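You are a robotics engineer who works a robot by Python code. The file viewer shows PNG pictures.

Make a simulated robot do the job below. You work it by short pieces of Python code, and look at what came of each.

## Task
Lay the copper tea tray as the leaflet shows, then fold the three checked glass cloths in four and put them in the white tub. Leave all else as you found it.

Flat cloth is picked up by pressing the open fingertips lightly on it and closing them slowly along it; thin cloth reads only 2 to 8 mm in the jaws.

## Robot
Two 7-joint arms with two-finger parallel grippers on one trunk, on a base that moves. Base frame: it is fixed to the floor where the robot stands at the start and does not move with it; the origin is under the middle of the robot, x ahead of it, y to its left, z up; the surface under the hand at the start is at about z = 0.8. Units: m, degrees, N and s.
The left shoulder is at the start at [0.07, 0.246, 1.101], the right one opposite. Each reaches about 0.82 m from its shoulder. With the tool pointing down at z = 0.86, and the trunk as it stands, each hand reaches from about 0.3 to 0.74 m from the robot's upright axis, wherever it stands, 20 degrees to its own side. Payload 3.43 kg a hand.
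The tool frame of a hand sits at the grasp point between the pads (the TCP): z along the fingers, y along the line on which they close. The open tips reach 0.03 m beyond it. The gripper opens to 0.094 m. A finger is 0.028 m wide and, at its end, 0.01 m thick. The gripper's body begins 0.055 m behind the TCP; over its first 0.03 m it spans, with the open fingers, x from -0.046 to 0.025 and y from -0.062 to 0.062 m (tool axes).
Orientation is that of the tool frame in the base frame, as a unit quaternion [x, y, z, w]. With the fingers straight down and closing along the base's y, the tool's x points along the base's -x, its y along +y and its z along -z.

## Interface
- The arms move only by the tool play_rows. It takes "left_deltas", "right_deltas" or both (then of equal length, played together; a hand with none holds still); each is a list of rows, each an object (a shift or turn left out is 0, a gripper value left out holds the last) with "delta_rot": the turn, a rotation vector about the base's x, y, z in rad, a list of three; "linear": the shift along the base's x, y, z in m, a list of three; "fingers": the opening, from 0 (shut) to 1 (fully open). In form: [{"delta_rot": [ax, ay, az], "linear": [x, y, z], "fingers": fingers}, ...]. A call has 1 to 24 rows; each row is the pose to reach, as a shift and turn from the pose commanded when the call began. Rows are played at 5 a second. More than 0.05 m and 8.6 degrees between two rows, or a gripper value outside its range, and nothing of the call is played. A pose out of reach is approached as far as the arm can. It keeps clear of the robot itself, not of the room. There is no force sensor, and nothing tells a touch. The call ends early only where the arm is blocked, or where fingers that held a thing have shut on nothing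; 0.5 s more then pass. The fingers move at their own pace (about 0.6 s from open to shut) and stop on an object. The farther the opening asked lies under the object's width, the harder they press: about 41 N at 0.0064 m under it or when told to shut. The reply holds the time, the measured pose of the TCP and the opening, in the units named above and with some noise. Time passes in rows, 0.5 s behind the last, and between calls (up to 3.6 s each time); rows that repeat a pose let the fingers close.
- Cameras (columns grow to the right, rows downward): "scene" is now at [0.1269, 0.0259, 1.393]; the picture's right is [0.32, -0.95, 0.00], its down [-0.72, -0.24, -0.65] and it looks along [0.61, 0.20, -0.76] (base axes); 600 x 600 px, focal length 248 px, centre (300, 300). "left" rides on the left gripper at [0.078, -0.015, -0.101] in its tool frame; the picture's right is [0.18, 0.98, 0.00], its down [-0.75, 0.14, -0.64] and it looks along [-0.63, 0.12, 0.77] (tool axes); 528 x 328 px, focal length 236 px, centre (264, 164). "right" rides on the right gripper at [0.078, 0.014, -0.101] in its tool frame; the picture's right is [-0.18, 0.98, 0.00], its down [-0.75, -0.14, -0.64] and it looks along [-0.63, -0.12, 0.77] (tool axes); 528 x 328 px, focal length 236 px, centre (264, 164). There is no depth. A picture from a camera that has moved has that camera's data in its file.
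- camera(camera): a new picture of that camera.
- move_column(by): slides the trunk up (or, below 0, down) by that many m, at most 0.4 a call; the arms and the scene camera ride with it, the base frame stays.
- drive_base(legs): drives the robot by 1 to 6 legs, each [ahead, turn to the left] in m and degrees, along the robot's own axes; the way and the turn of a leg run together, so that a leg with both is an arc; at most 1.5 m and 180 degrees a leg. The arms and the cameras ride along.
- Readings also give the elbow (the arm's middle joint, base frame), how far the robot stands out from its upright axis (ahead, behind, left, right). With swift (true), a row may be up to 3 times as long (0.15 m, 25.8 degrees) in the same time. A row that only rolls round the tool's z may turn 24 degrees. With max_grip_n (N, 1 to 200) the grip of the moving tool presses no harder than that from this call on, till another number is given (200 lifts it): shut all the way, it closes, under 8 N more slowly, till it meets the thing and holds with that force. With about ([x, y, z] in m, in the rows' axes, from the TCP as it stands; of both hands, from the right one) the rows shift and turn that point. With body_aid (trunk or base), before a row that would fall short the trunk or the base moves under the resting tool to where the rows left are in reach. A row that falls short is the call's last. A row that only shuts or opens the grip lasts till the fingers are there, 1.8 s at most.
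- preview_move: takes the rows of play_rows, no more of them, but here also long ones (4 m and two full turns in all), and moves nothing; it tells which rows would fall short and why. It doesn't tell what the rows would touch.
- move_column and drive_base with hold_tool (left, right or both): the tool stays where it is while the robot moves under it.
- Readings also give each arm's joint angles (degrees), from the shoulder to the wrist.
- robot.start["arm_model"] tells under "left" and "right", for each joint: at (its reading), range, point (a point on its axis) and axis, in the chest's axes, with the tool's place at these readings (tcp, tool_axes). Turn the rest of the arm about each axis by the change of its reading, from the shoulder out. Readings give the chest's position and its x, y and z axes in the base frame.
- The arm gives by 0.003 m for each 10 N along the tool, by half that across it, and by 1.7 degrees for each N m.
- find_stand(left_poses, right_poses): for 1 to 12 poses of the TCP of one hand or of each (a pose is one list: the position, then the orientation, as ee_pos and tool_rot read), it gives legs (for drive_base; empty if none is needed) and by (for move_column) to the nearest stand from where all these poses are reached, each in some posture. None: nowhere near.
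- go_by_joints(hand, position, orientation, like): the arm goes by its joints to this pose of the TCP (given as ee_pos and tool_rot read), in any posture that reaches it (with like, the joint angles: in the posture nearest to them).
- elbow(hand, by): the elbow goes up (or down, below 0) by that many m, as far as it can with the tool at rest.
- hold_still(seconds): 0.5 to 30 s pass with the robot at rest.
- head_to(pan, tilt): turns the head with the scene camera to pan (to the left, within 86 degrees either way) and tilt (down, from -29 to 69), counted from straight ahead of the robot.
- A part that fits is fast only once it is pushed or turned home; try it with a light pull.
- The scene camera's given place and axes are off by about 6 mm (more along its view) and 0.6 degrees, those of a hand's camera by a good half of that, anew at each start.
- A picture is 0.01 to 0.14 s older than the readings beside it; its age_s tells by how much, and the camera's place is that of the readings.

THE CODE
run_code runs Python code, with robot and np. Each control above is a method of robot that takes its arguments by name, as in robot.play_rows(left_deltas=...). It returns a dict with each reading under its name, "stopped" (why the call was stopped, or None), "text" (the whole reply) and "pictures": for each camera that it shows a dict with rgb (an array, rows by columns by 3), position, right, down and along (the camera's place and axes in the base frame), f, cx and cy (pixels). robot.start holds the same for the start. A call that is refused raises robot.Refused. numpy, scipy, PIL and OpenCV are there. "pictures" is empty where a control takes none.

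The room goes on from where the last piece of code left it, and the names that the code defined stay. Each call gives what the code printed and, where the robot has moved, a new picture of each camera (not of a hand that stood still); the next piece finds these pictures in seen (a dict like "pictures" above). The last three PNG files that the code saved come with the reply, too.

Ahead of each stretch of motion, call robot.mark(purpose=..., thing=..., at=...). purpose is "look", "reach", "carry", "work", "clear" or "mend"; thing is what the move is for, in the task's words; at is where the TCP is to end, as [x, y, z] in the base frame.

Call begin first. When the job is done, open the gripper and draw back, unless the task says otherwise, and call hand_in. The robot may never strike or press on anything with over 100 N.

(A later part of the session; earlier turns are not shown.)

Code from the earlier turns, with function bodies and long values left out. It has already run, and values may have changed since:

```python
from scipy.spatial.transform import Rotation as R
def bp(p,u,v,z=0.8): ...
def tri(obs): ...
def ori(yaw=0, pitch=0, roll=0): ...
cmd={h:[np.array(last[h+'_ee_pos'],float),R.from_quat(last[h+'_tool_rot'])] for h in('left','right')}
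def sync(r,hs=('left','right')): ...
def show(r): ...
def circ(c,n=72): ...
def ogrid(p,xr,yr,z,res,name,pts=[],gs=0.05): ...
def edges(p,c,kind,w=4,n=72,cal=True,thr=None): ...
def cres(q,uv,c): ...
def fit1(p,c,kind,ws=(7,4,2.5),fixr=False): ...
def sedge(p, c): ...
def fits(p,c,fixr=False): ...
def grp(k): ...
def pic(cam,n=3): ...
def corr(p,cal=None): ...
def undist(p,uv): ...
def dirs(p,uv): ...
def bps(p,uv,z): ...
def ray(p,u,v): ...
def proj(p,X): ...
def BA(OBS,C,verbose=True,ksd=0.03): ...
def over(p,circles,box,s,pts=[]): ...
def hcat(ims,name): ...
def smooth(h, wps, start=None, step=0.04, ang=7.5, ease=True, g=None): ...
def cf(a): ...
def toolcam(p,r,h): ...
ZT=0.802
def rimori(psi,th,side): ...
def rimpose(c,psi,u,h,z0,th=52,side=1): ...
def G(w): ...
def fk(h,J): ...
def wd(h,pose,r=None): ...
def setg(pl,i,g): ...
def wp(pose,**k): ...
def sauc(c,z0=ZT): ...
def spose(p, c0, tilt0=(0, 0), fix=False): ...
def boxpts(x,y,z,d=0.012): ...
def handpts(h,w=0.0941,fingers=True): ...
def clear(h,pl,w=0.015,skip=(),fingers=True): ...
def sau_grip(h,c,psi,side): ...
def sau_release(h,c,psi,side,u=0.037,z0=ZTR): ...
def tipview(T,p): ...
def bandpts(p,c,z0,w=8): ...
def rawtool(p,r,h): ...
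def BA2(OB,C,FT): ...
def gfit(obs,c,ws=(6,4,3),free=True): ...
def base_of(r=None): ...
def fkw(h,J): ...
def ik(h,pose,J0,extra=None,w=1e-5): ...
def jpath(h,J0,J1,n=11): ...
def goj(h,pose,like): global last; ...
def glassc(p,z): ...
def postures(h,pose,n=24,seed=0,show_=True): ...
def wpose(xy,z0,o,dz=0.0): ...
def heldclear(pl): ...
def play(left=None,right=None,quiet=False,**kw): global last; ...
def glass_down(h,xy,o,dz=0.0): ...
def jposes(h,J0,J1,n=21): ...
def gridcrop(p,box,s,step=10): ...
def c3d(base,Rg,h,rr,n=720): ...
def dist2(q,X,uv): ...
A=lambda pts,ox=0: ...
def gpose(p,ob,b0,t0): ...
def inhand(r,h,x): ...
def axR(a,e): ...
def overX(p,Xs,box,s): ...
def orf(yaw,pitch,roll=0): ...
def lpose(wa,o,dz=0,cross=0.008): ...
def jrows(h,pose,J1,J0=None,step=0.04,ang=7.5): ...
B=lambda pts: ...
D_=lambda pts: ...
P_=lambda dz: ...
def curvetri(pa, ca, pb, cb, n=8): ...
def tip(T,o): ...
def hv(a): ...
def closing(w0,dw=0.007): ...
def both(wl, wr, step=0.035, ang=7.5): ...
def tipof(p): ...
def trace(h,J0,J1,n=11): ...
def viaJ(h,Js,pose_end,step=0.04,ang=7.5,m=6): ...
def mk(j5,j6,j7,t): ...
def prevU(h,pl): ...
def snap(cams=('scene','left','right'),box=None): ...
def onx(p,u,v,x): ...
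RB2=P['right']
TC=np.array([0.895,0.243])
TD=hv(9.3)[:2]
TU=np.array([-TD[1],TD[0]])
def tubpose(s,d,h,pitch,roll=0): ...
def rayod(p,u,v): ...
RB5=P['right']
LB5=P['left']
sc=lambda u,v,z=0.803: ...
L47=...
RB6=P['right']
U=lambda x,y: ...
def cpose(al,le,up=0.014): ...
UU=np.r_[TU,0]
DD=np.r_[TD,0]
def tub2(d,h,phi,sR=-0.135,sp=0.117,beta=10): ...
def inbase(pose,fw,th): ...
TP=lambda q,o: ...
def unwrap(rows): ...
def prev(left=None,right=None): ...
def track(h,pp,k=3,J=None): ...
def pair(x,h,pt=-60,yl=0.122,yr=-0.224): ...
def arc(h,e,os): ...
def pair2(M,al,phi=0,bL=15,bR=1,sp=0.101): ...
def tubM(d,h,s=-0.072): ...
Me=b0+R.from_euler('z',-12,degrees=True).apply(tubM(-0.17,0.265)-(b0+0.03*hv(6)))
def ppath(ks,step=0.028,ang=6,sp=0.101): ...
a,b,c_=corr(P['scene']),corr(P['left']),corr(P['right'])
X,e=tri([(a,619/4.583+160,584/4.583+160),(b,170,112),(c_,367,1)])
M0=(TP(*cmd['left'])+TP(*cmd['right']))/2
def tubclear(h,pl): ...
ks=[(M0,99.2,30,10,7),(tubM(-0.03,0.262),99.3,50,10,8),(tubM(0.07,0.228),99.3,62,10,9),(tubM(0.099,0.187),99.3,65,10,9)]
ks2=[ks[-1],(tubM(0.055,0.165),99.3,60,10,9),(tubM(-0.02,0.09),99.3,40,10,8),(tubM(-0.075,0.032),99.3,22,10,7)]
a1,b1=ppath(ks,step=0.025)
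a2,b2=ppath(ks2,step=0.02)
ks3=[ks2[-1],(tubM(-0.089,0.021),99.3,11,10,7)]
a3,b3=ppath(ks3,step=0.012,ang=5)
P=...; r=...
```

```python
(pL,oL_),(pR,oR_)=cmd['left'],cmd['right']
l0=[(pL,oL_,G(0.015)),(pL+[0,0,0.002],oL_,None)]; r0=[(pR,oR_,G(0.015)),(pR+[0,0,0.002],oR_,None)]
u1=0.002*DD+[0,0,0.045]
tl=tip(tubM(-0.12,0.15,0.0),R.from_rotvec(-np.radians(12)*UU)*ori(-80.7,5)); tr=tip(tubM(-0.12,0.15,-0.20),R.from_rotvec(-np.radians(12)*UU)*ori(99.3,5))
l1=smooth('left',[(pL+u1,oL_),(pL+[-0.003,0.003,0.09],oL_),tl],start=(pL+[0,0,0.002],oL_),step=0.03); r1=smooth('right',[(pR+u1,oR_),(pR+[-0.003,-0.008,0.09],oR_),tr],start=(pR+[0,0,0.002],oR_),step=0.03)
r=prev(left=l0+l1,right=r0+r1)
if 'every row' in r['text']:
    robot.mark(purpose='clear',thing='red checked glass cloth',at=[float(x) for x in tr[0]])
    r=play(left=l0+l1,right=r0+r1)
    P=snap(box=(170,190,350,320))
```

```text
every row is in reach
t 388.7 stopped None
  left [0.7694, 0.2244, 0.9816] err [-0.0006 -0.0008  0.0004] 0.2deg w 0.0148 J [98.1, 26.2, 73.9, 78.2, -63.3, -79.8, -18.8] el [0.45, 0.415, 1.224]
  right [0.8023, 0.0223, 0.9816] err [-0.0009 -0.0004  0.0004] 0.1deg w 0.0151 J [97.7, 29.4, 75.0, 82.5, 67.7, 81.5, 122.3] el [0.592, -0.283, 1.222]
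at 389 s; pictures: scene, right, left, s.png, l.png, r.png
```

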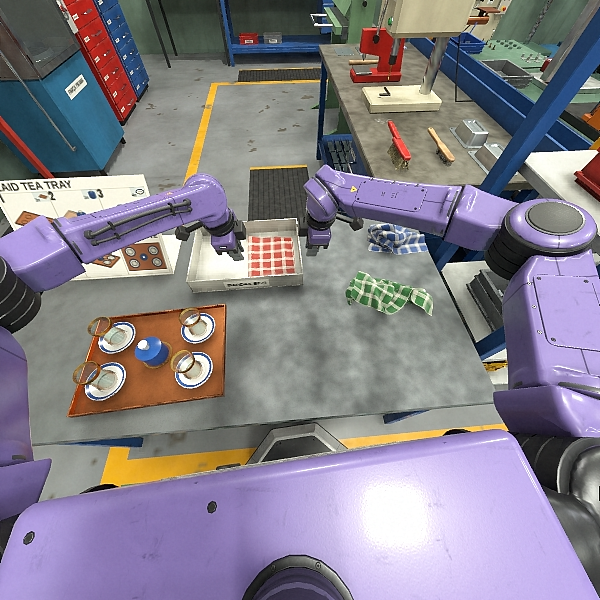

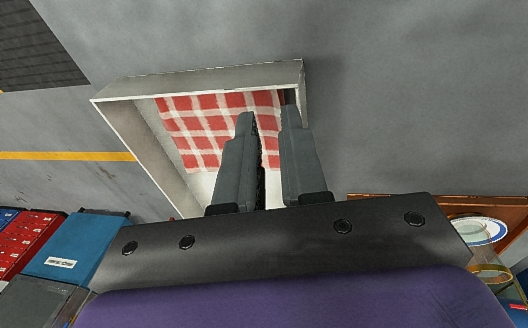

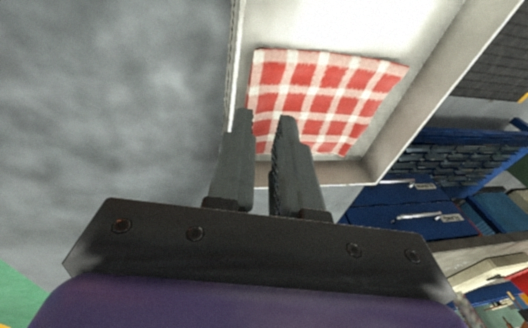

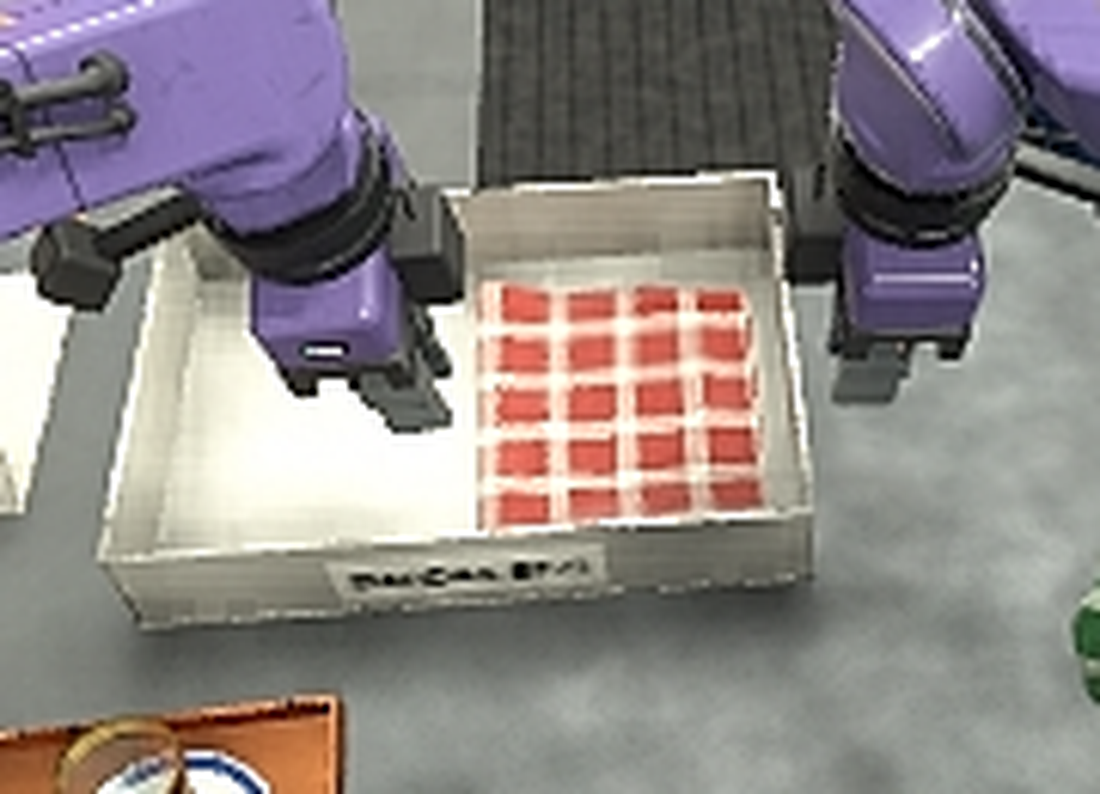

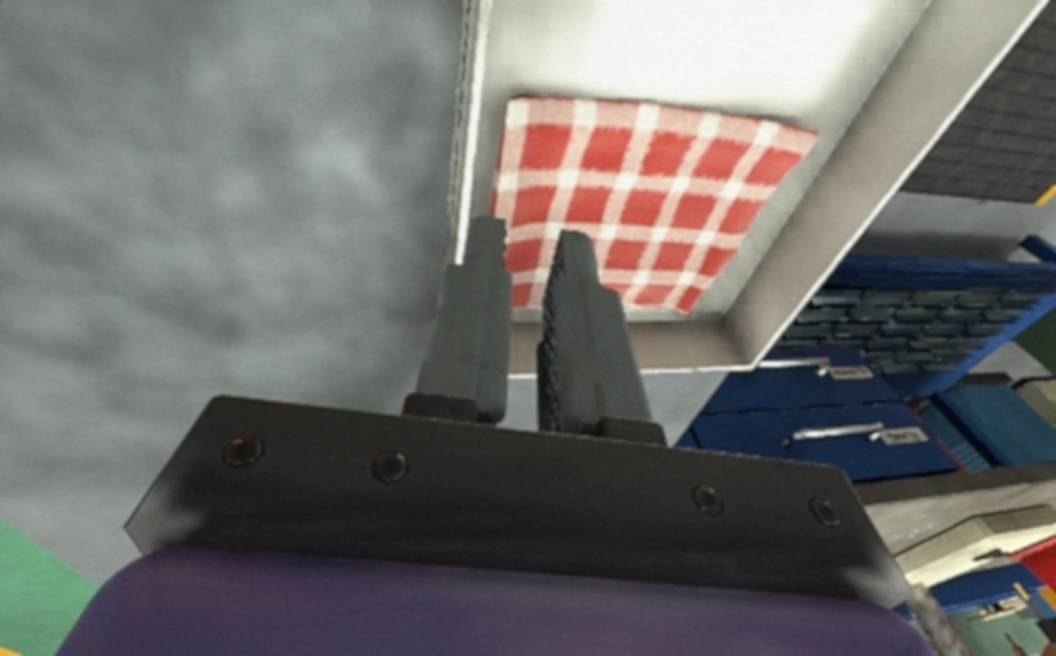

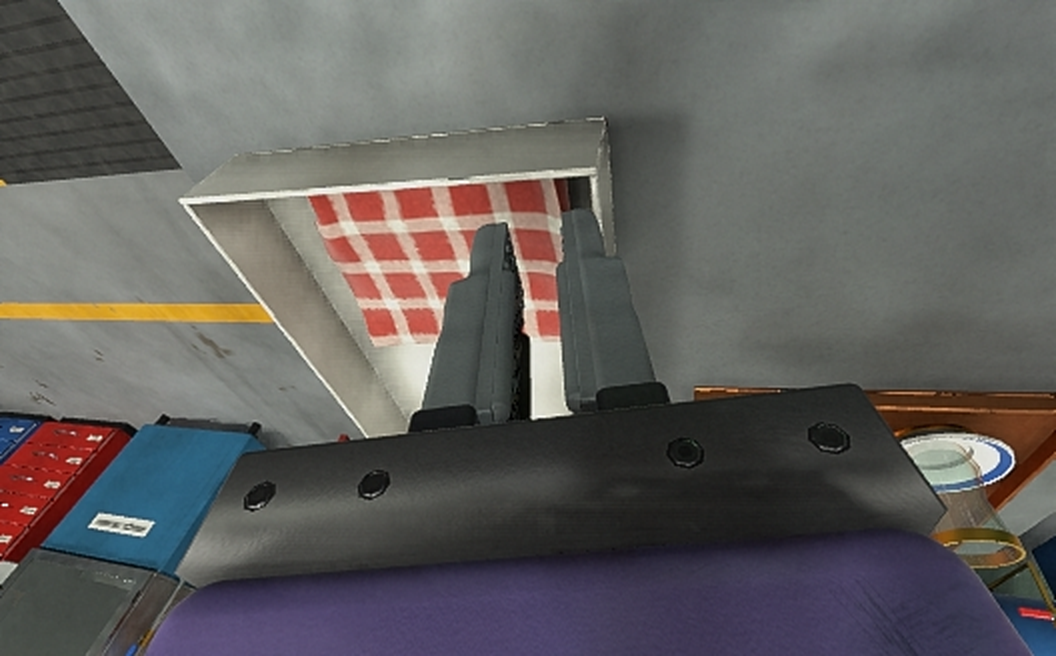

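```python
L48=pic('left',8); R40=pic('right',8); S37=pic('scene',8)
hcat([gridcrop(L48,(240,35,425,170),6,step=20),gridcrop(R40,(145,80,300,185),5,step=20)],'a.png')
hcat([gridcrop(L47,(380,55,528,265),4.5,step=20),gridcrop(LB5,(320,0,450,150),6,step=20)],'b.png')
hcat([gridcrop(RB6,(95,0,250,110),6,step=20),gridcrop(S37,(335,255,445,330),8,step=10)],'c.png')
```

```text
at 389 s; pictures: a.png, b.png, c.png
```

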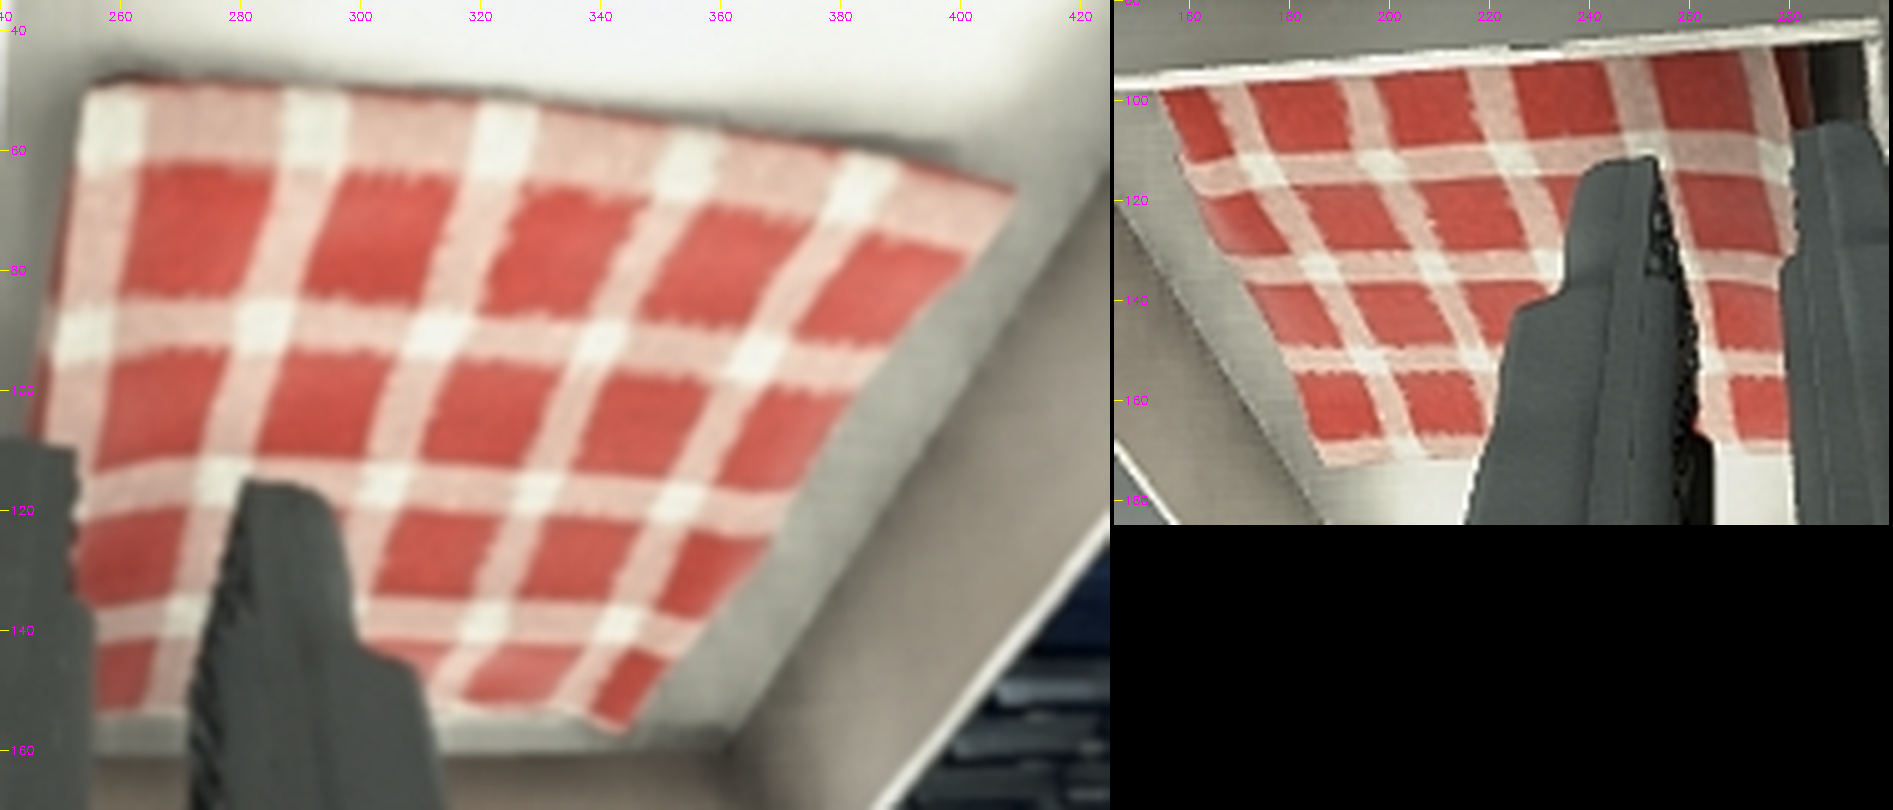

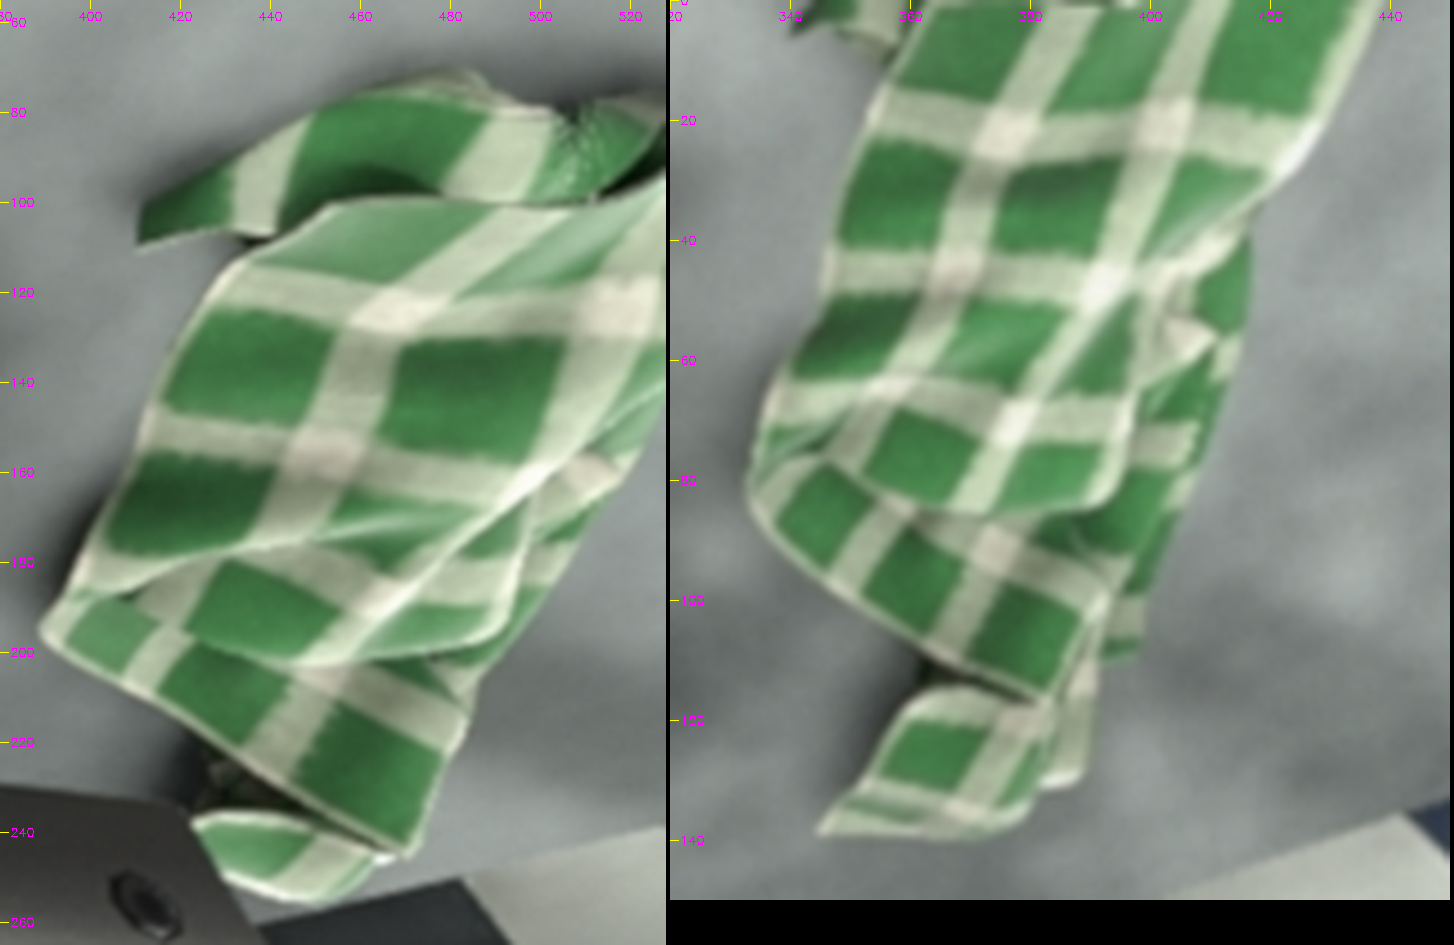

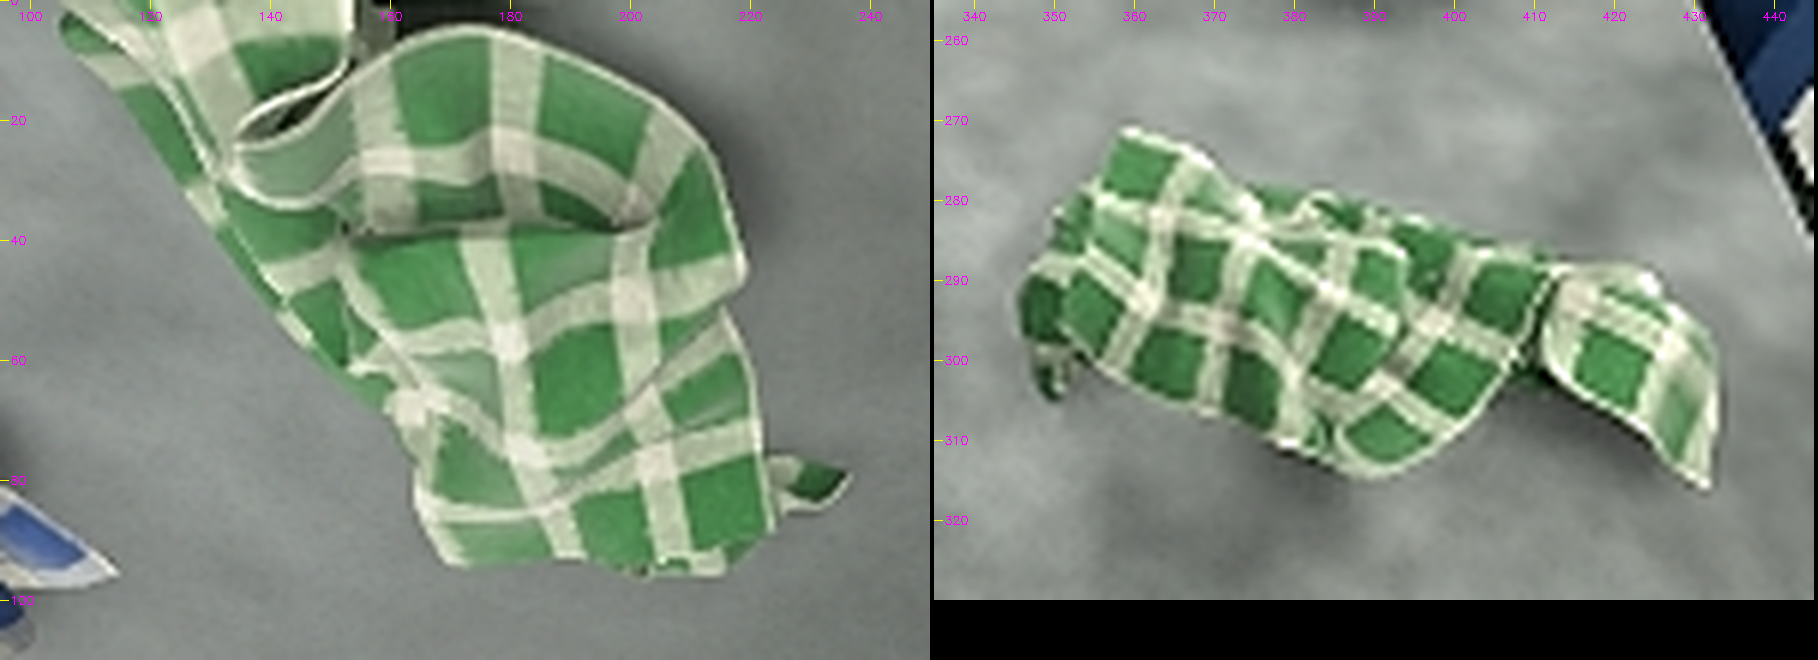

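```python
l_,s_,r6,r2=corr(L47),corr(S37),corr(RB6),corr(RB2)
for n,obs in [('A',[(l_,452,101),(s_,350.7,296),(r6,224,88),(r2,88.5,275.5)]),
              ('edge s1',[(l_,427,117),(s_,357.5,301),(r6,222,73)]),
              ('edge s2',[(l_,413,148),(s_,369,306.5),(r6,216,55)]),
              ('x11',[(l_,467,125),(s_,361,292),(r6,205,76)]),
              ('x21',[(l_,453,156),(s_,371,295.5),(r6,204,67)]),
              ('short s1',[(l_,500,102),(s_,353,287.5),(r6,207,93)]),
              ('tab',[(l_,410,109),(s_,349.5,305.5),(r6,237,79)]),
              ('under max',[(l_,480,71),(s_,345,292),(r6,216,96)])]:
    X,e=tri(obs); print(n,X.round(3),np.round(e,4))
hcat([gridcrop(RB2,(10,200,130,300),8,step=20),gridcrop(RB5,(130,130,210,210),10,step=20)],'a.png')
```

```text
A [ 0.754 -0.108  0.817] [0.0011 0.0008 0.0013 0.0009]
edge s1 [ 0.744 -0.13   0.801] [0.0007 0.0016 0.0011]
edge s2 [ 0.732 -0.167  0.798] [0.0012 0.0009 0.0003]
x11 [ 0.774 -0.144  0.81 ] [0.0018 0.0027 0.003 ]
x21 [ 0.757 -0.17   0.82 ] [0.0026 0.0007 0.0033]
short s1 [ 0.786 -0.117  0.822] [0.0029 0.0035 0.0012]
tab [ 0.724 -0.107  0.807] [0.0027 0.0029 0.0017]
under max [ 0.779 -0.093  0.809] [0.001  0.0051 0.005 ]
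at 389 s; pictures: a.png
```

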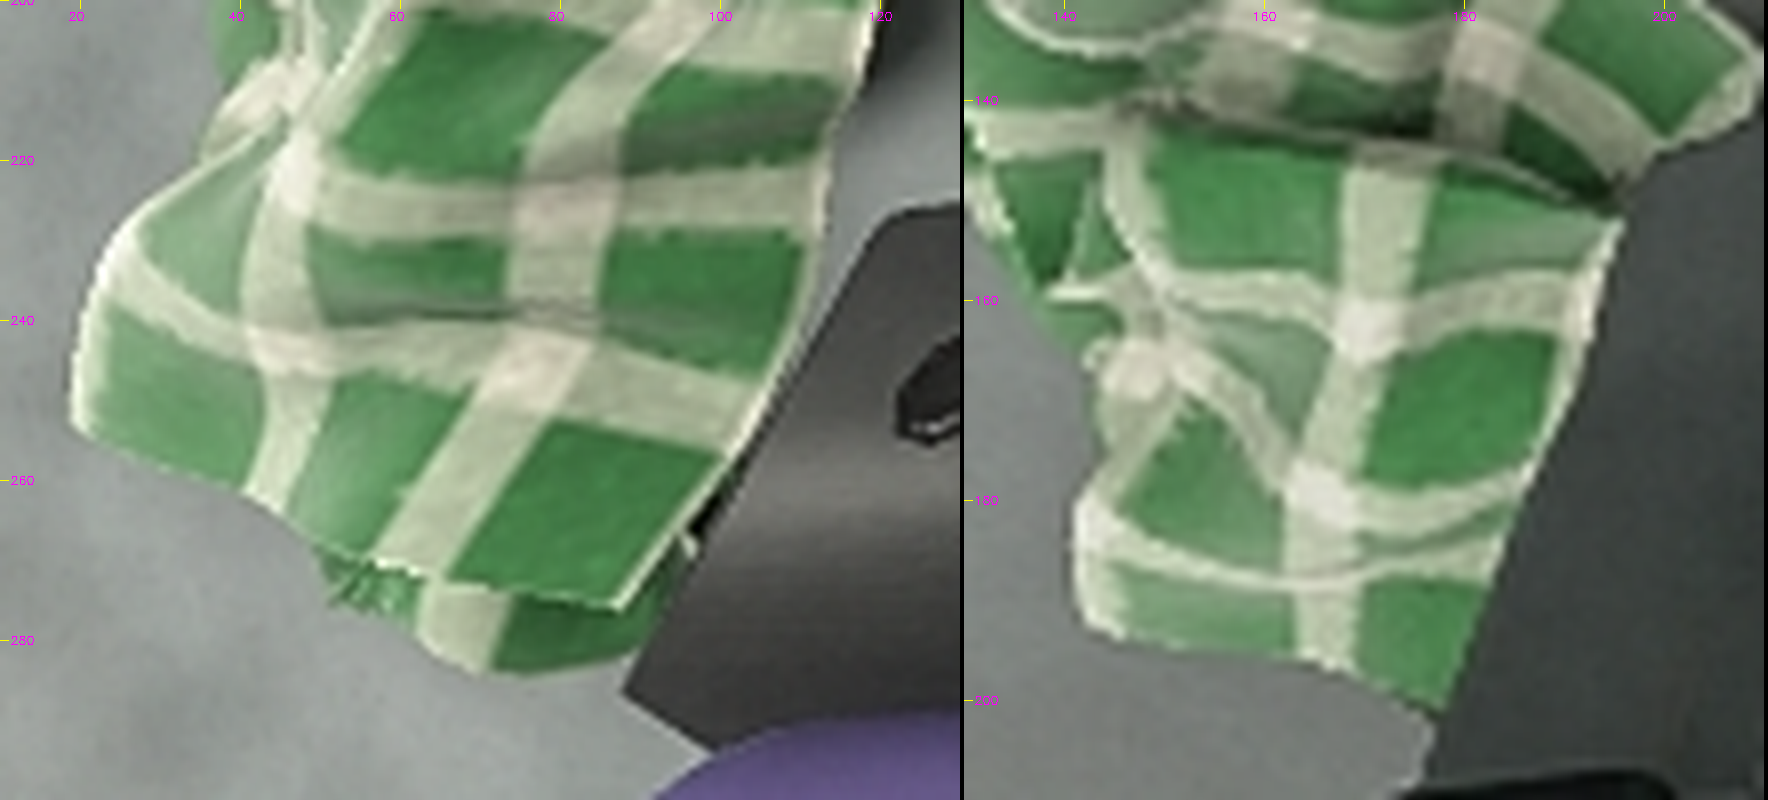

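```python
robot.mark(purpose='reach',thing='green checked glass cloth',at=[0.75,-0.14,0.91])
r=robot.drive_base(legs=[[0.0,-23]]); last=r; sync(r); show(r); print(r['robot x, y, heading'])
oGl=ori(-110,8); oGr=ori(78,0)
cGl=np.array([0.754,-0.1425]); 
cGr=np.array([0.708,-0.358])+0.016*hv(78)[:2]+(0.023-0.008)*hv(-12)[:2]; print(cGr)
print(wd('left',tip([*cGl,ZT],oGl)),wd('right',tip([*cGr,ZT],oGr)))
tl=tip([*cGl,ZT+0.075],oGl); tr=tip([*cGr,ZT+0.075],oGr)
pl_=smooth('left',[tl],step=0.03,g=G(0.034)); pr_=smooth('right',[tr],step=0.03,g=G(0.046))
r=prev(left=pl_,right=pr_); track('left',pl_+[tip([*cGl,ZT],oGl)+(None,)],3); track('right',pr_,3)
```

```text
t 390.7 stopped None
  left [0.81, -0.0204, 0.9816] err [0. 0. 0.] 0.0deg w 0.0148 J [98.2, 26.3, 73.7, 78.3, -63.2, -79.7, -18.9] el [0.591, 0.28, 1.224]
  right [0.7613, -0.2207, 0.9815] err [0. 0. 0.] 0.0deg w 0.0151 J [97.6, 29.5, 75.0, 82.5, 67.7, 81.4, 122.2] el [0.448, -0.418, 1.222]
[0.1913, 0.0058, -11.1]
[ 0.726  -0.3455]
0.5997768009293166 0.5507018568645126
every row is in reach
left 0 [ 97.  23.  74.  76. -62. -80. -19.] 0.0 [0.59 0.27 1.22]
left 3 [ 90.  10.  75.  63. -56. -82. -22.] 0.0 [0.59 0.2  1.19]
left 6 [ 79.  -2.  74.  45. -58. -78. -32.] 0.0 [0.57 0.14 1.13]
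right 0 [ 97.  31.  74.  82.  69.  82. 120.] 0.0 [ 0.44 -0.43  1.22]
right 3 [ 95.  36.  71.  78.  72.  84. 108.] 0.0 [ 0.43 -0.45  1.2 ]
right 5 [ 93.  38.  69.  75.  73.  86. 102.] 0.0 [ 0.42 -0.45  1.2 ]
at 391 s; pictures: scene, right, left
```

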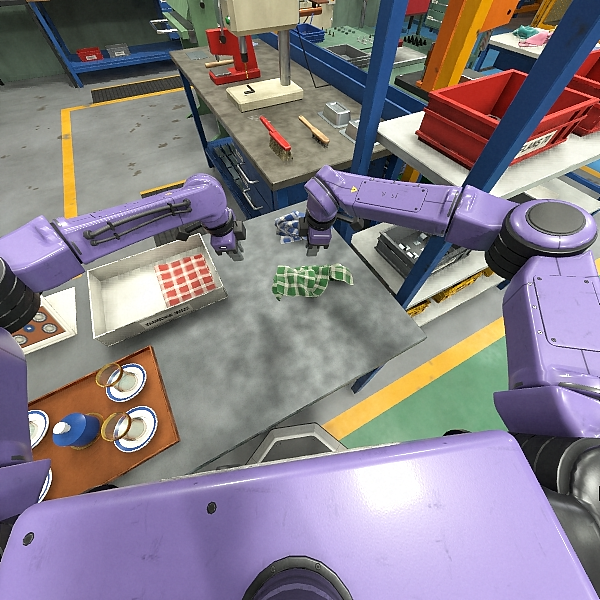

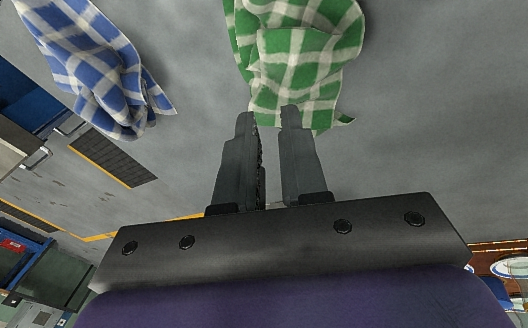

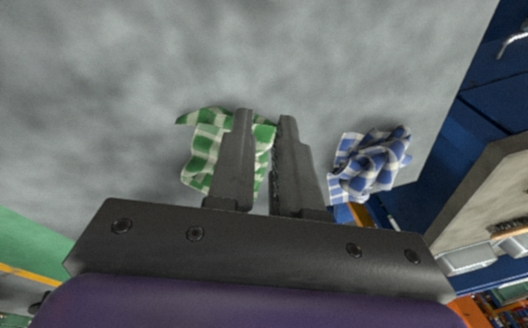

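```python
RB7=r0_=last['pictures'].get('right') if False else pic('right',4); LB7=pic('left',4)
robot.mark(purpose='reach',thing='green checked glass cloth',at=[float(x) for x in tl[0]])
r=play(left=pl_,right=pr_)
P=snap(box=(240,200,400,330))
ogrid(P['left'],(0.68,0.84),(-0.22,-0.06),0.804,0.0002,'a.png',gs=0.02)
```

```text
t 392.4 stopped None
  left [0.7551, -0.1378, 0.9066] err [-0.0003  0.0008 -0.0001] 0.2deg w 0.0339 J [87.4, 2.6, 74.5, 54.3, -52.3, -83.9, -25.2] el [0.587, 0.161, 1.173]
  right [0.726, -0.345, 0.9069] err [ 0.      0.0005 -0.0001] 0.1deg w 0.0459 J [93.2, 37.6, 68.5, 74.9, 73.1, 85.4, 101.7] el [0.423, -0.451, 1.197]
at 392 s; pictures: scene, right, left, l.png, r.png, a.png
```

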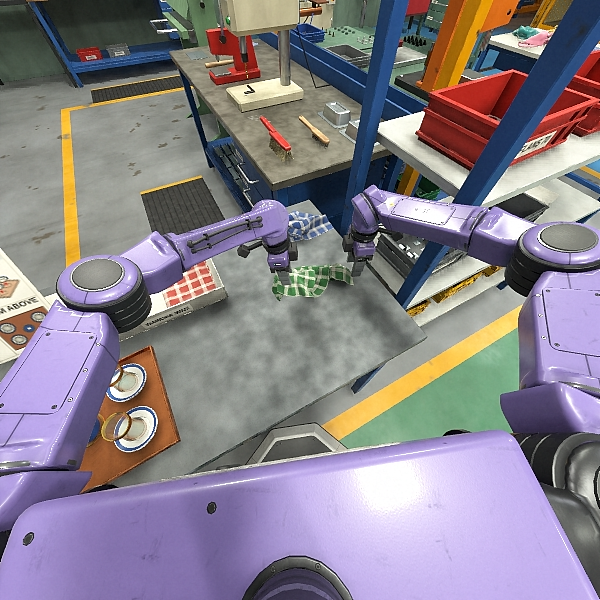

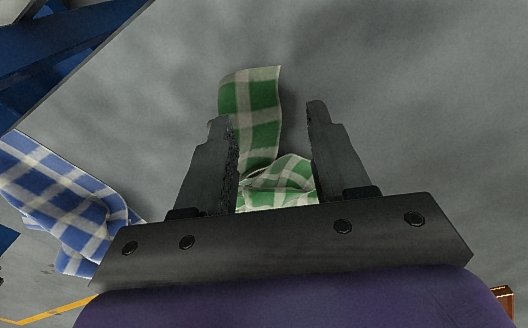

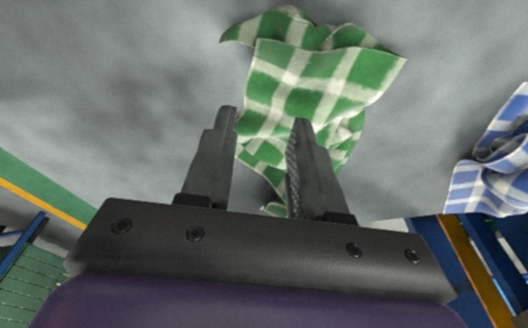

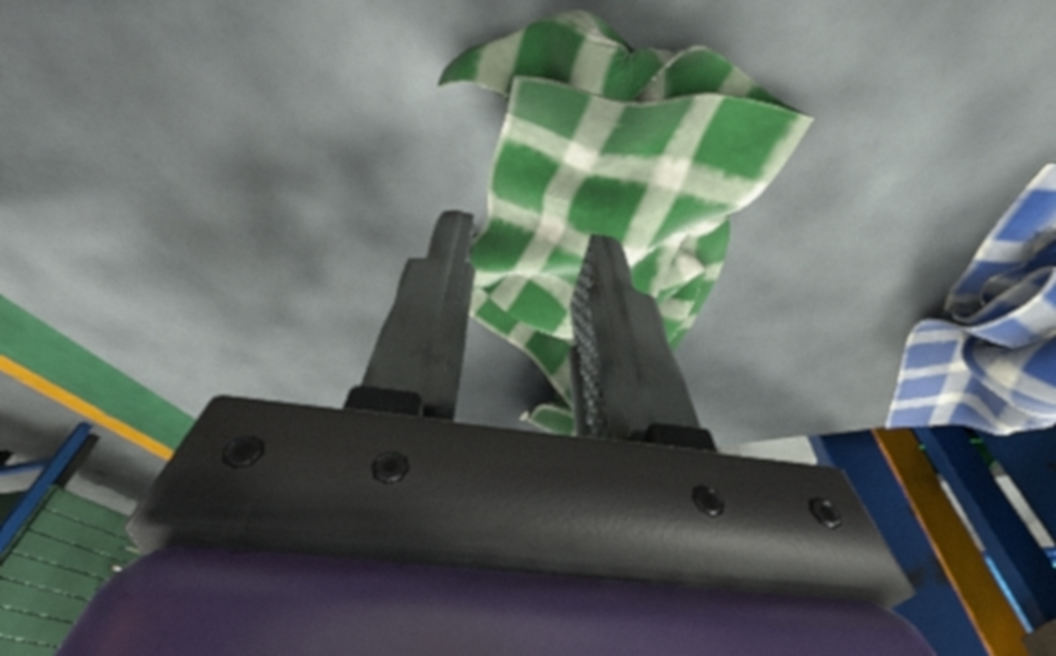

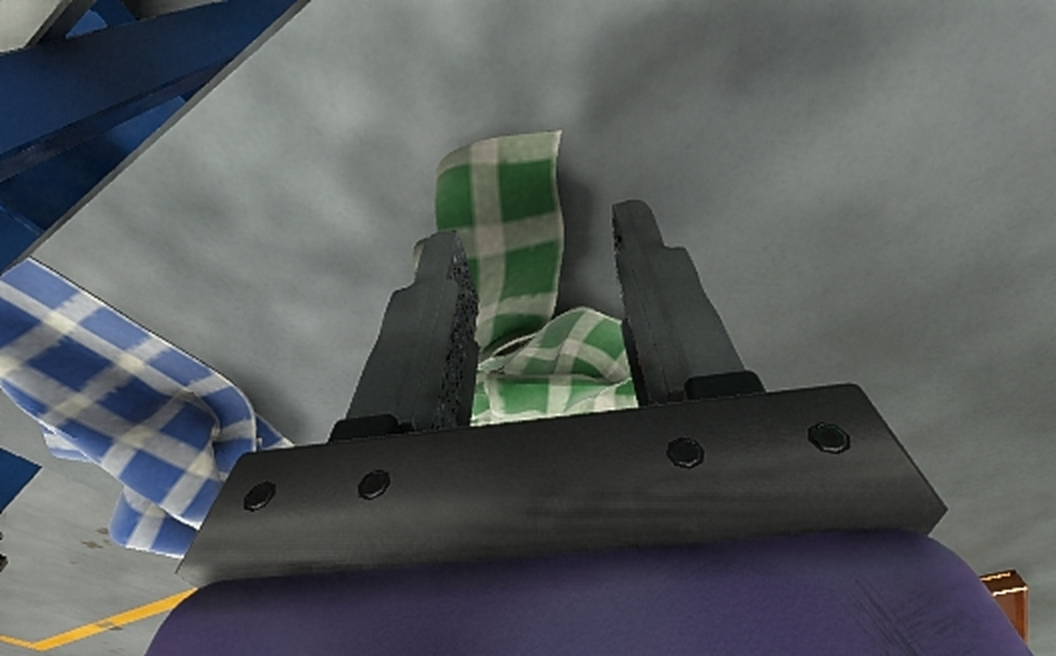

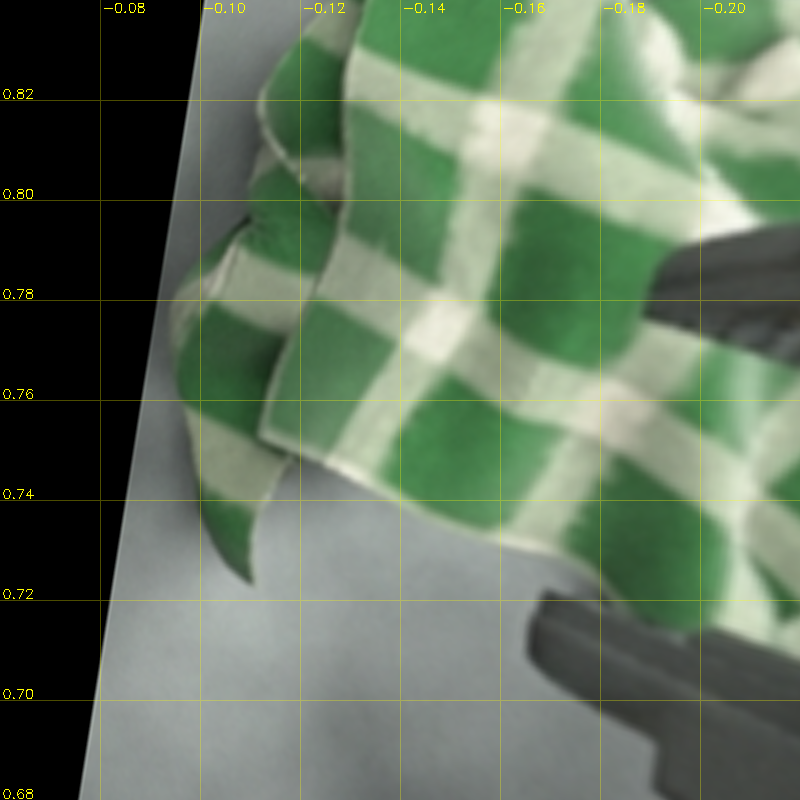

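```python
r_=corr(P['right']); cG=bp(r_,280.5,65.5,0.802); print(cG.round(4))
oGl=ori(-115,4); gl=tip([0.7487,-0.1485,ZT-0.0003],oGl)
cGr=cG[:2]+[-0.002,-0.002]+0.016*hv(78)[:2]+(0.023-0.008)*hv(-12)[:2]; gr=tip([*cGr,ZT-0.0011],oGr); print(cGr,wd('left',gl))
pl_,pr_=both([gl],[gr],step=0.025)
r=prev(left=pl_,right=pr_)
if 'every row' in r['text']:
    robot.mark(purpose='reach',thing='green checked glass cloth',at=[float(x) for x in gr[0]])
    r=play(left=pl_,right=pr_)
    ez={h:r[h+'_ee_pos'][2]-cmd[h][0][2] for h in cmd}; print(ez)
    P=snap(box=(240,200,400,330))
```

```text
[ 0.7104 -0.3557  0.802 ]
[ 0.7264 -0.3452] 0.6051216759407159
every row is in reach
t 393.8 stopped None
  left [0.7493, -0.1462, 0.8337] err [-0.0003  0.0004  0.0021] 0.5deg w 0.0339 J [79.4, -5.6, 71.4, 42.1, -58.0, -80.4, -33.7] el [0.568, 0.123, 1.132]
  right [0.7258, -0.3445, 0.8328] err [-0.0006  0.0007  0.0019] 0.3deg w 0.0459 J [84.4, 34.0, 68.6, 68.3, 73.1, 77.1, 103.3] el [0.433, -0.437, 1.159]
{'left': np.float64(0.0020730784922052825), 'right': np.float64(0.0019000000000000128)}
at 394 s; pictures: scene, right, left, s.png, l.png, r.png
```

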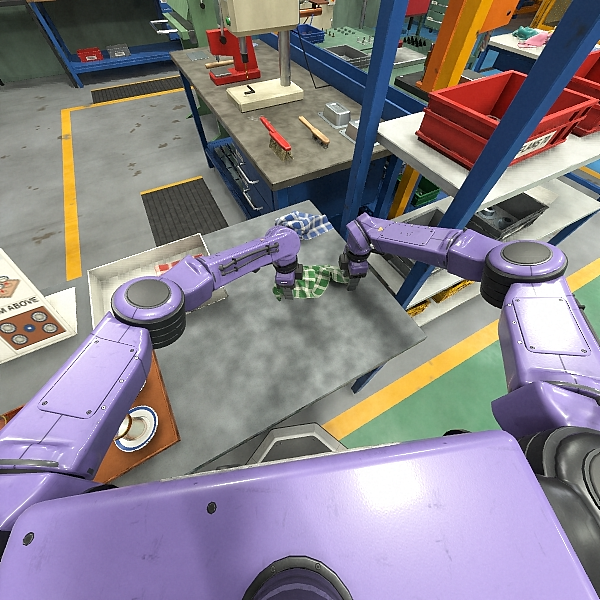

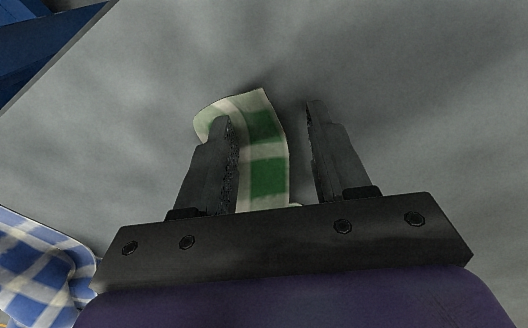

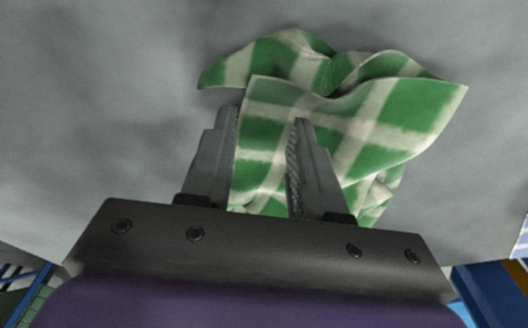

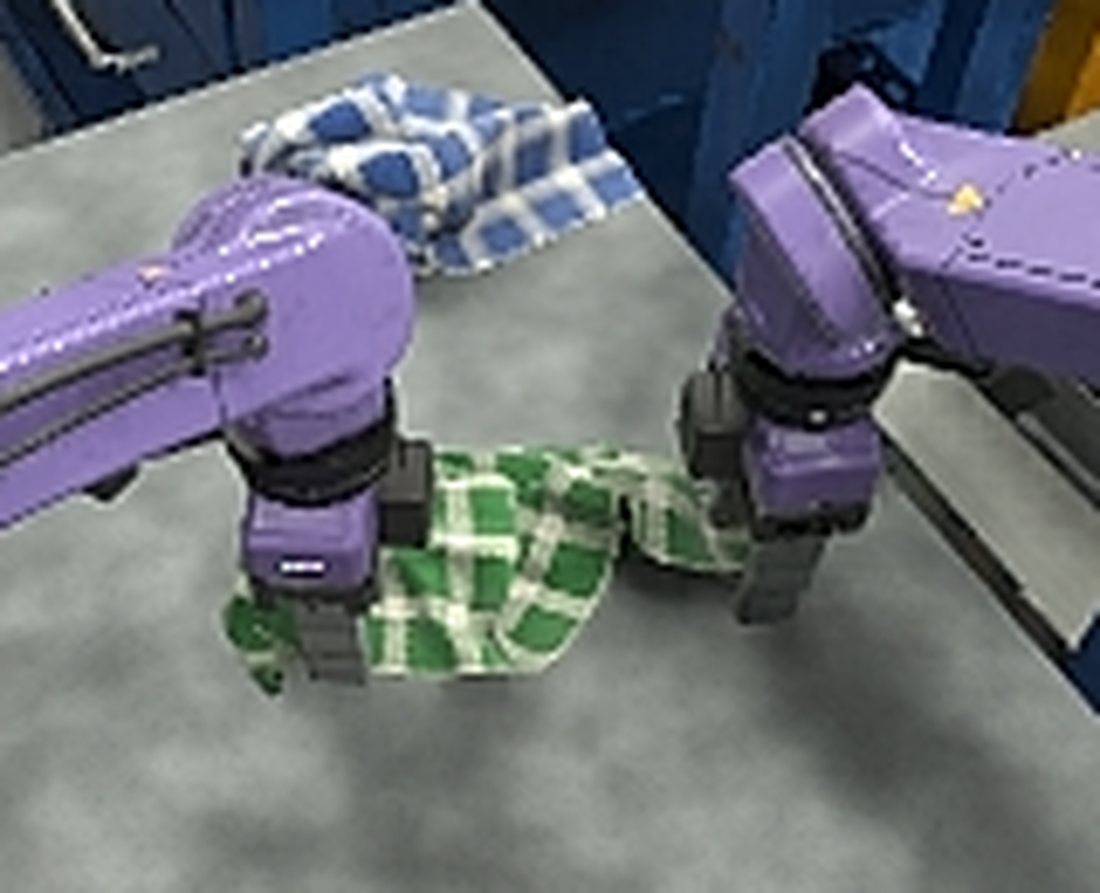

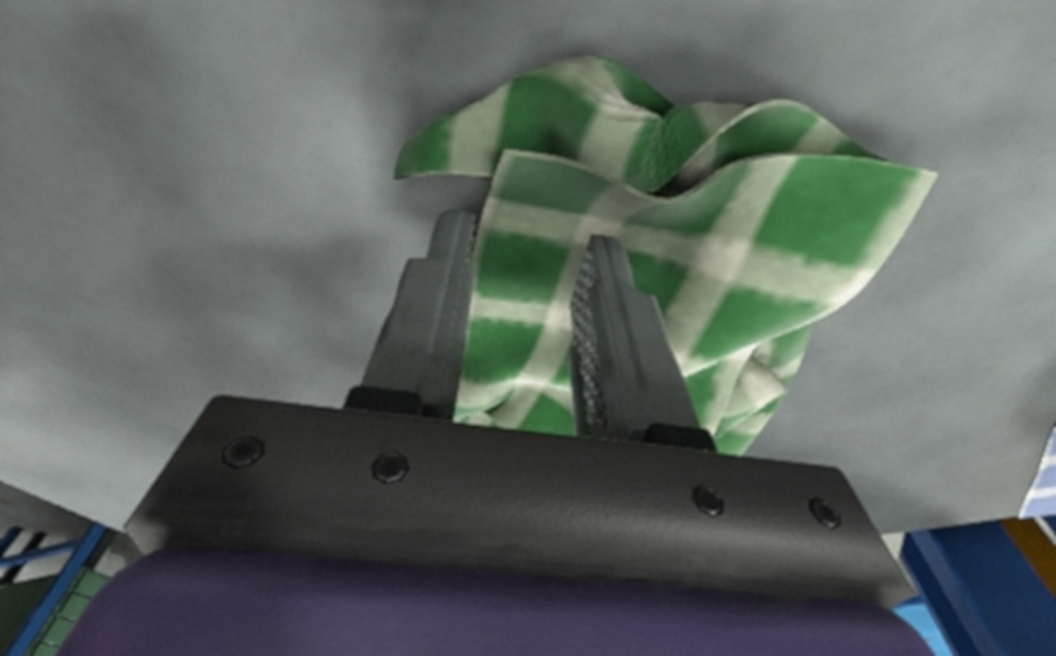

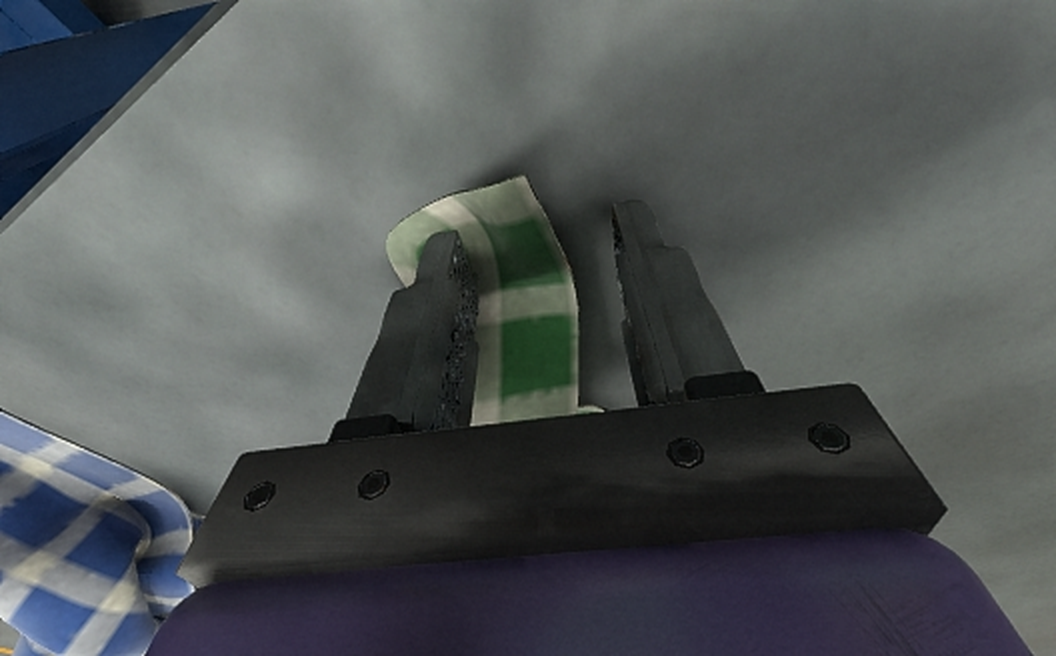

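```python
P=snap(('scene','left','right'))
import inspect
print(cmd)
```

```text
{'left': [array([ 0.7496, -0.1466,  0.8316]), Rotation.from_matrix(array([[ 0.4216,  0.9063, -0.0295],
                            [ 0.9041, -0.4226, -0.0632],
                            [-0.0698,  0.    , -0.9976]]))], 'right': [array([ 0.7264, -0.3452,  0.8309]), Rotation.from_matrix(array([[-0.2079, -0.9781,  0.    ],
                            [-0.9781,  0.2079, -0.    ],
                            [ 0.    , -0.    , -1.    ]]))]}
at 394 s; pictures: s.png, l.png, r.png
```

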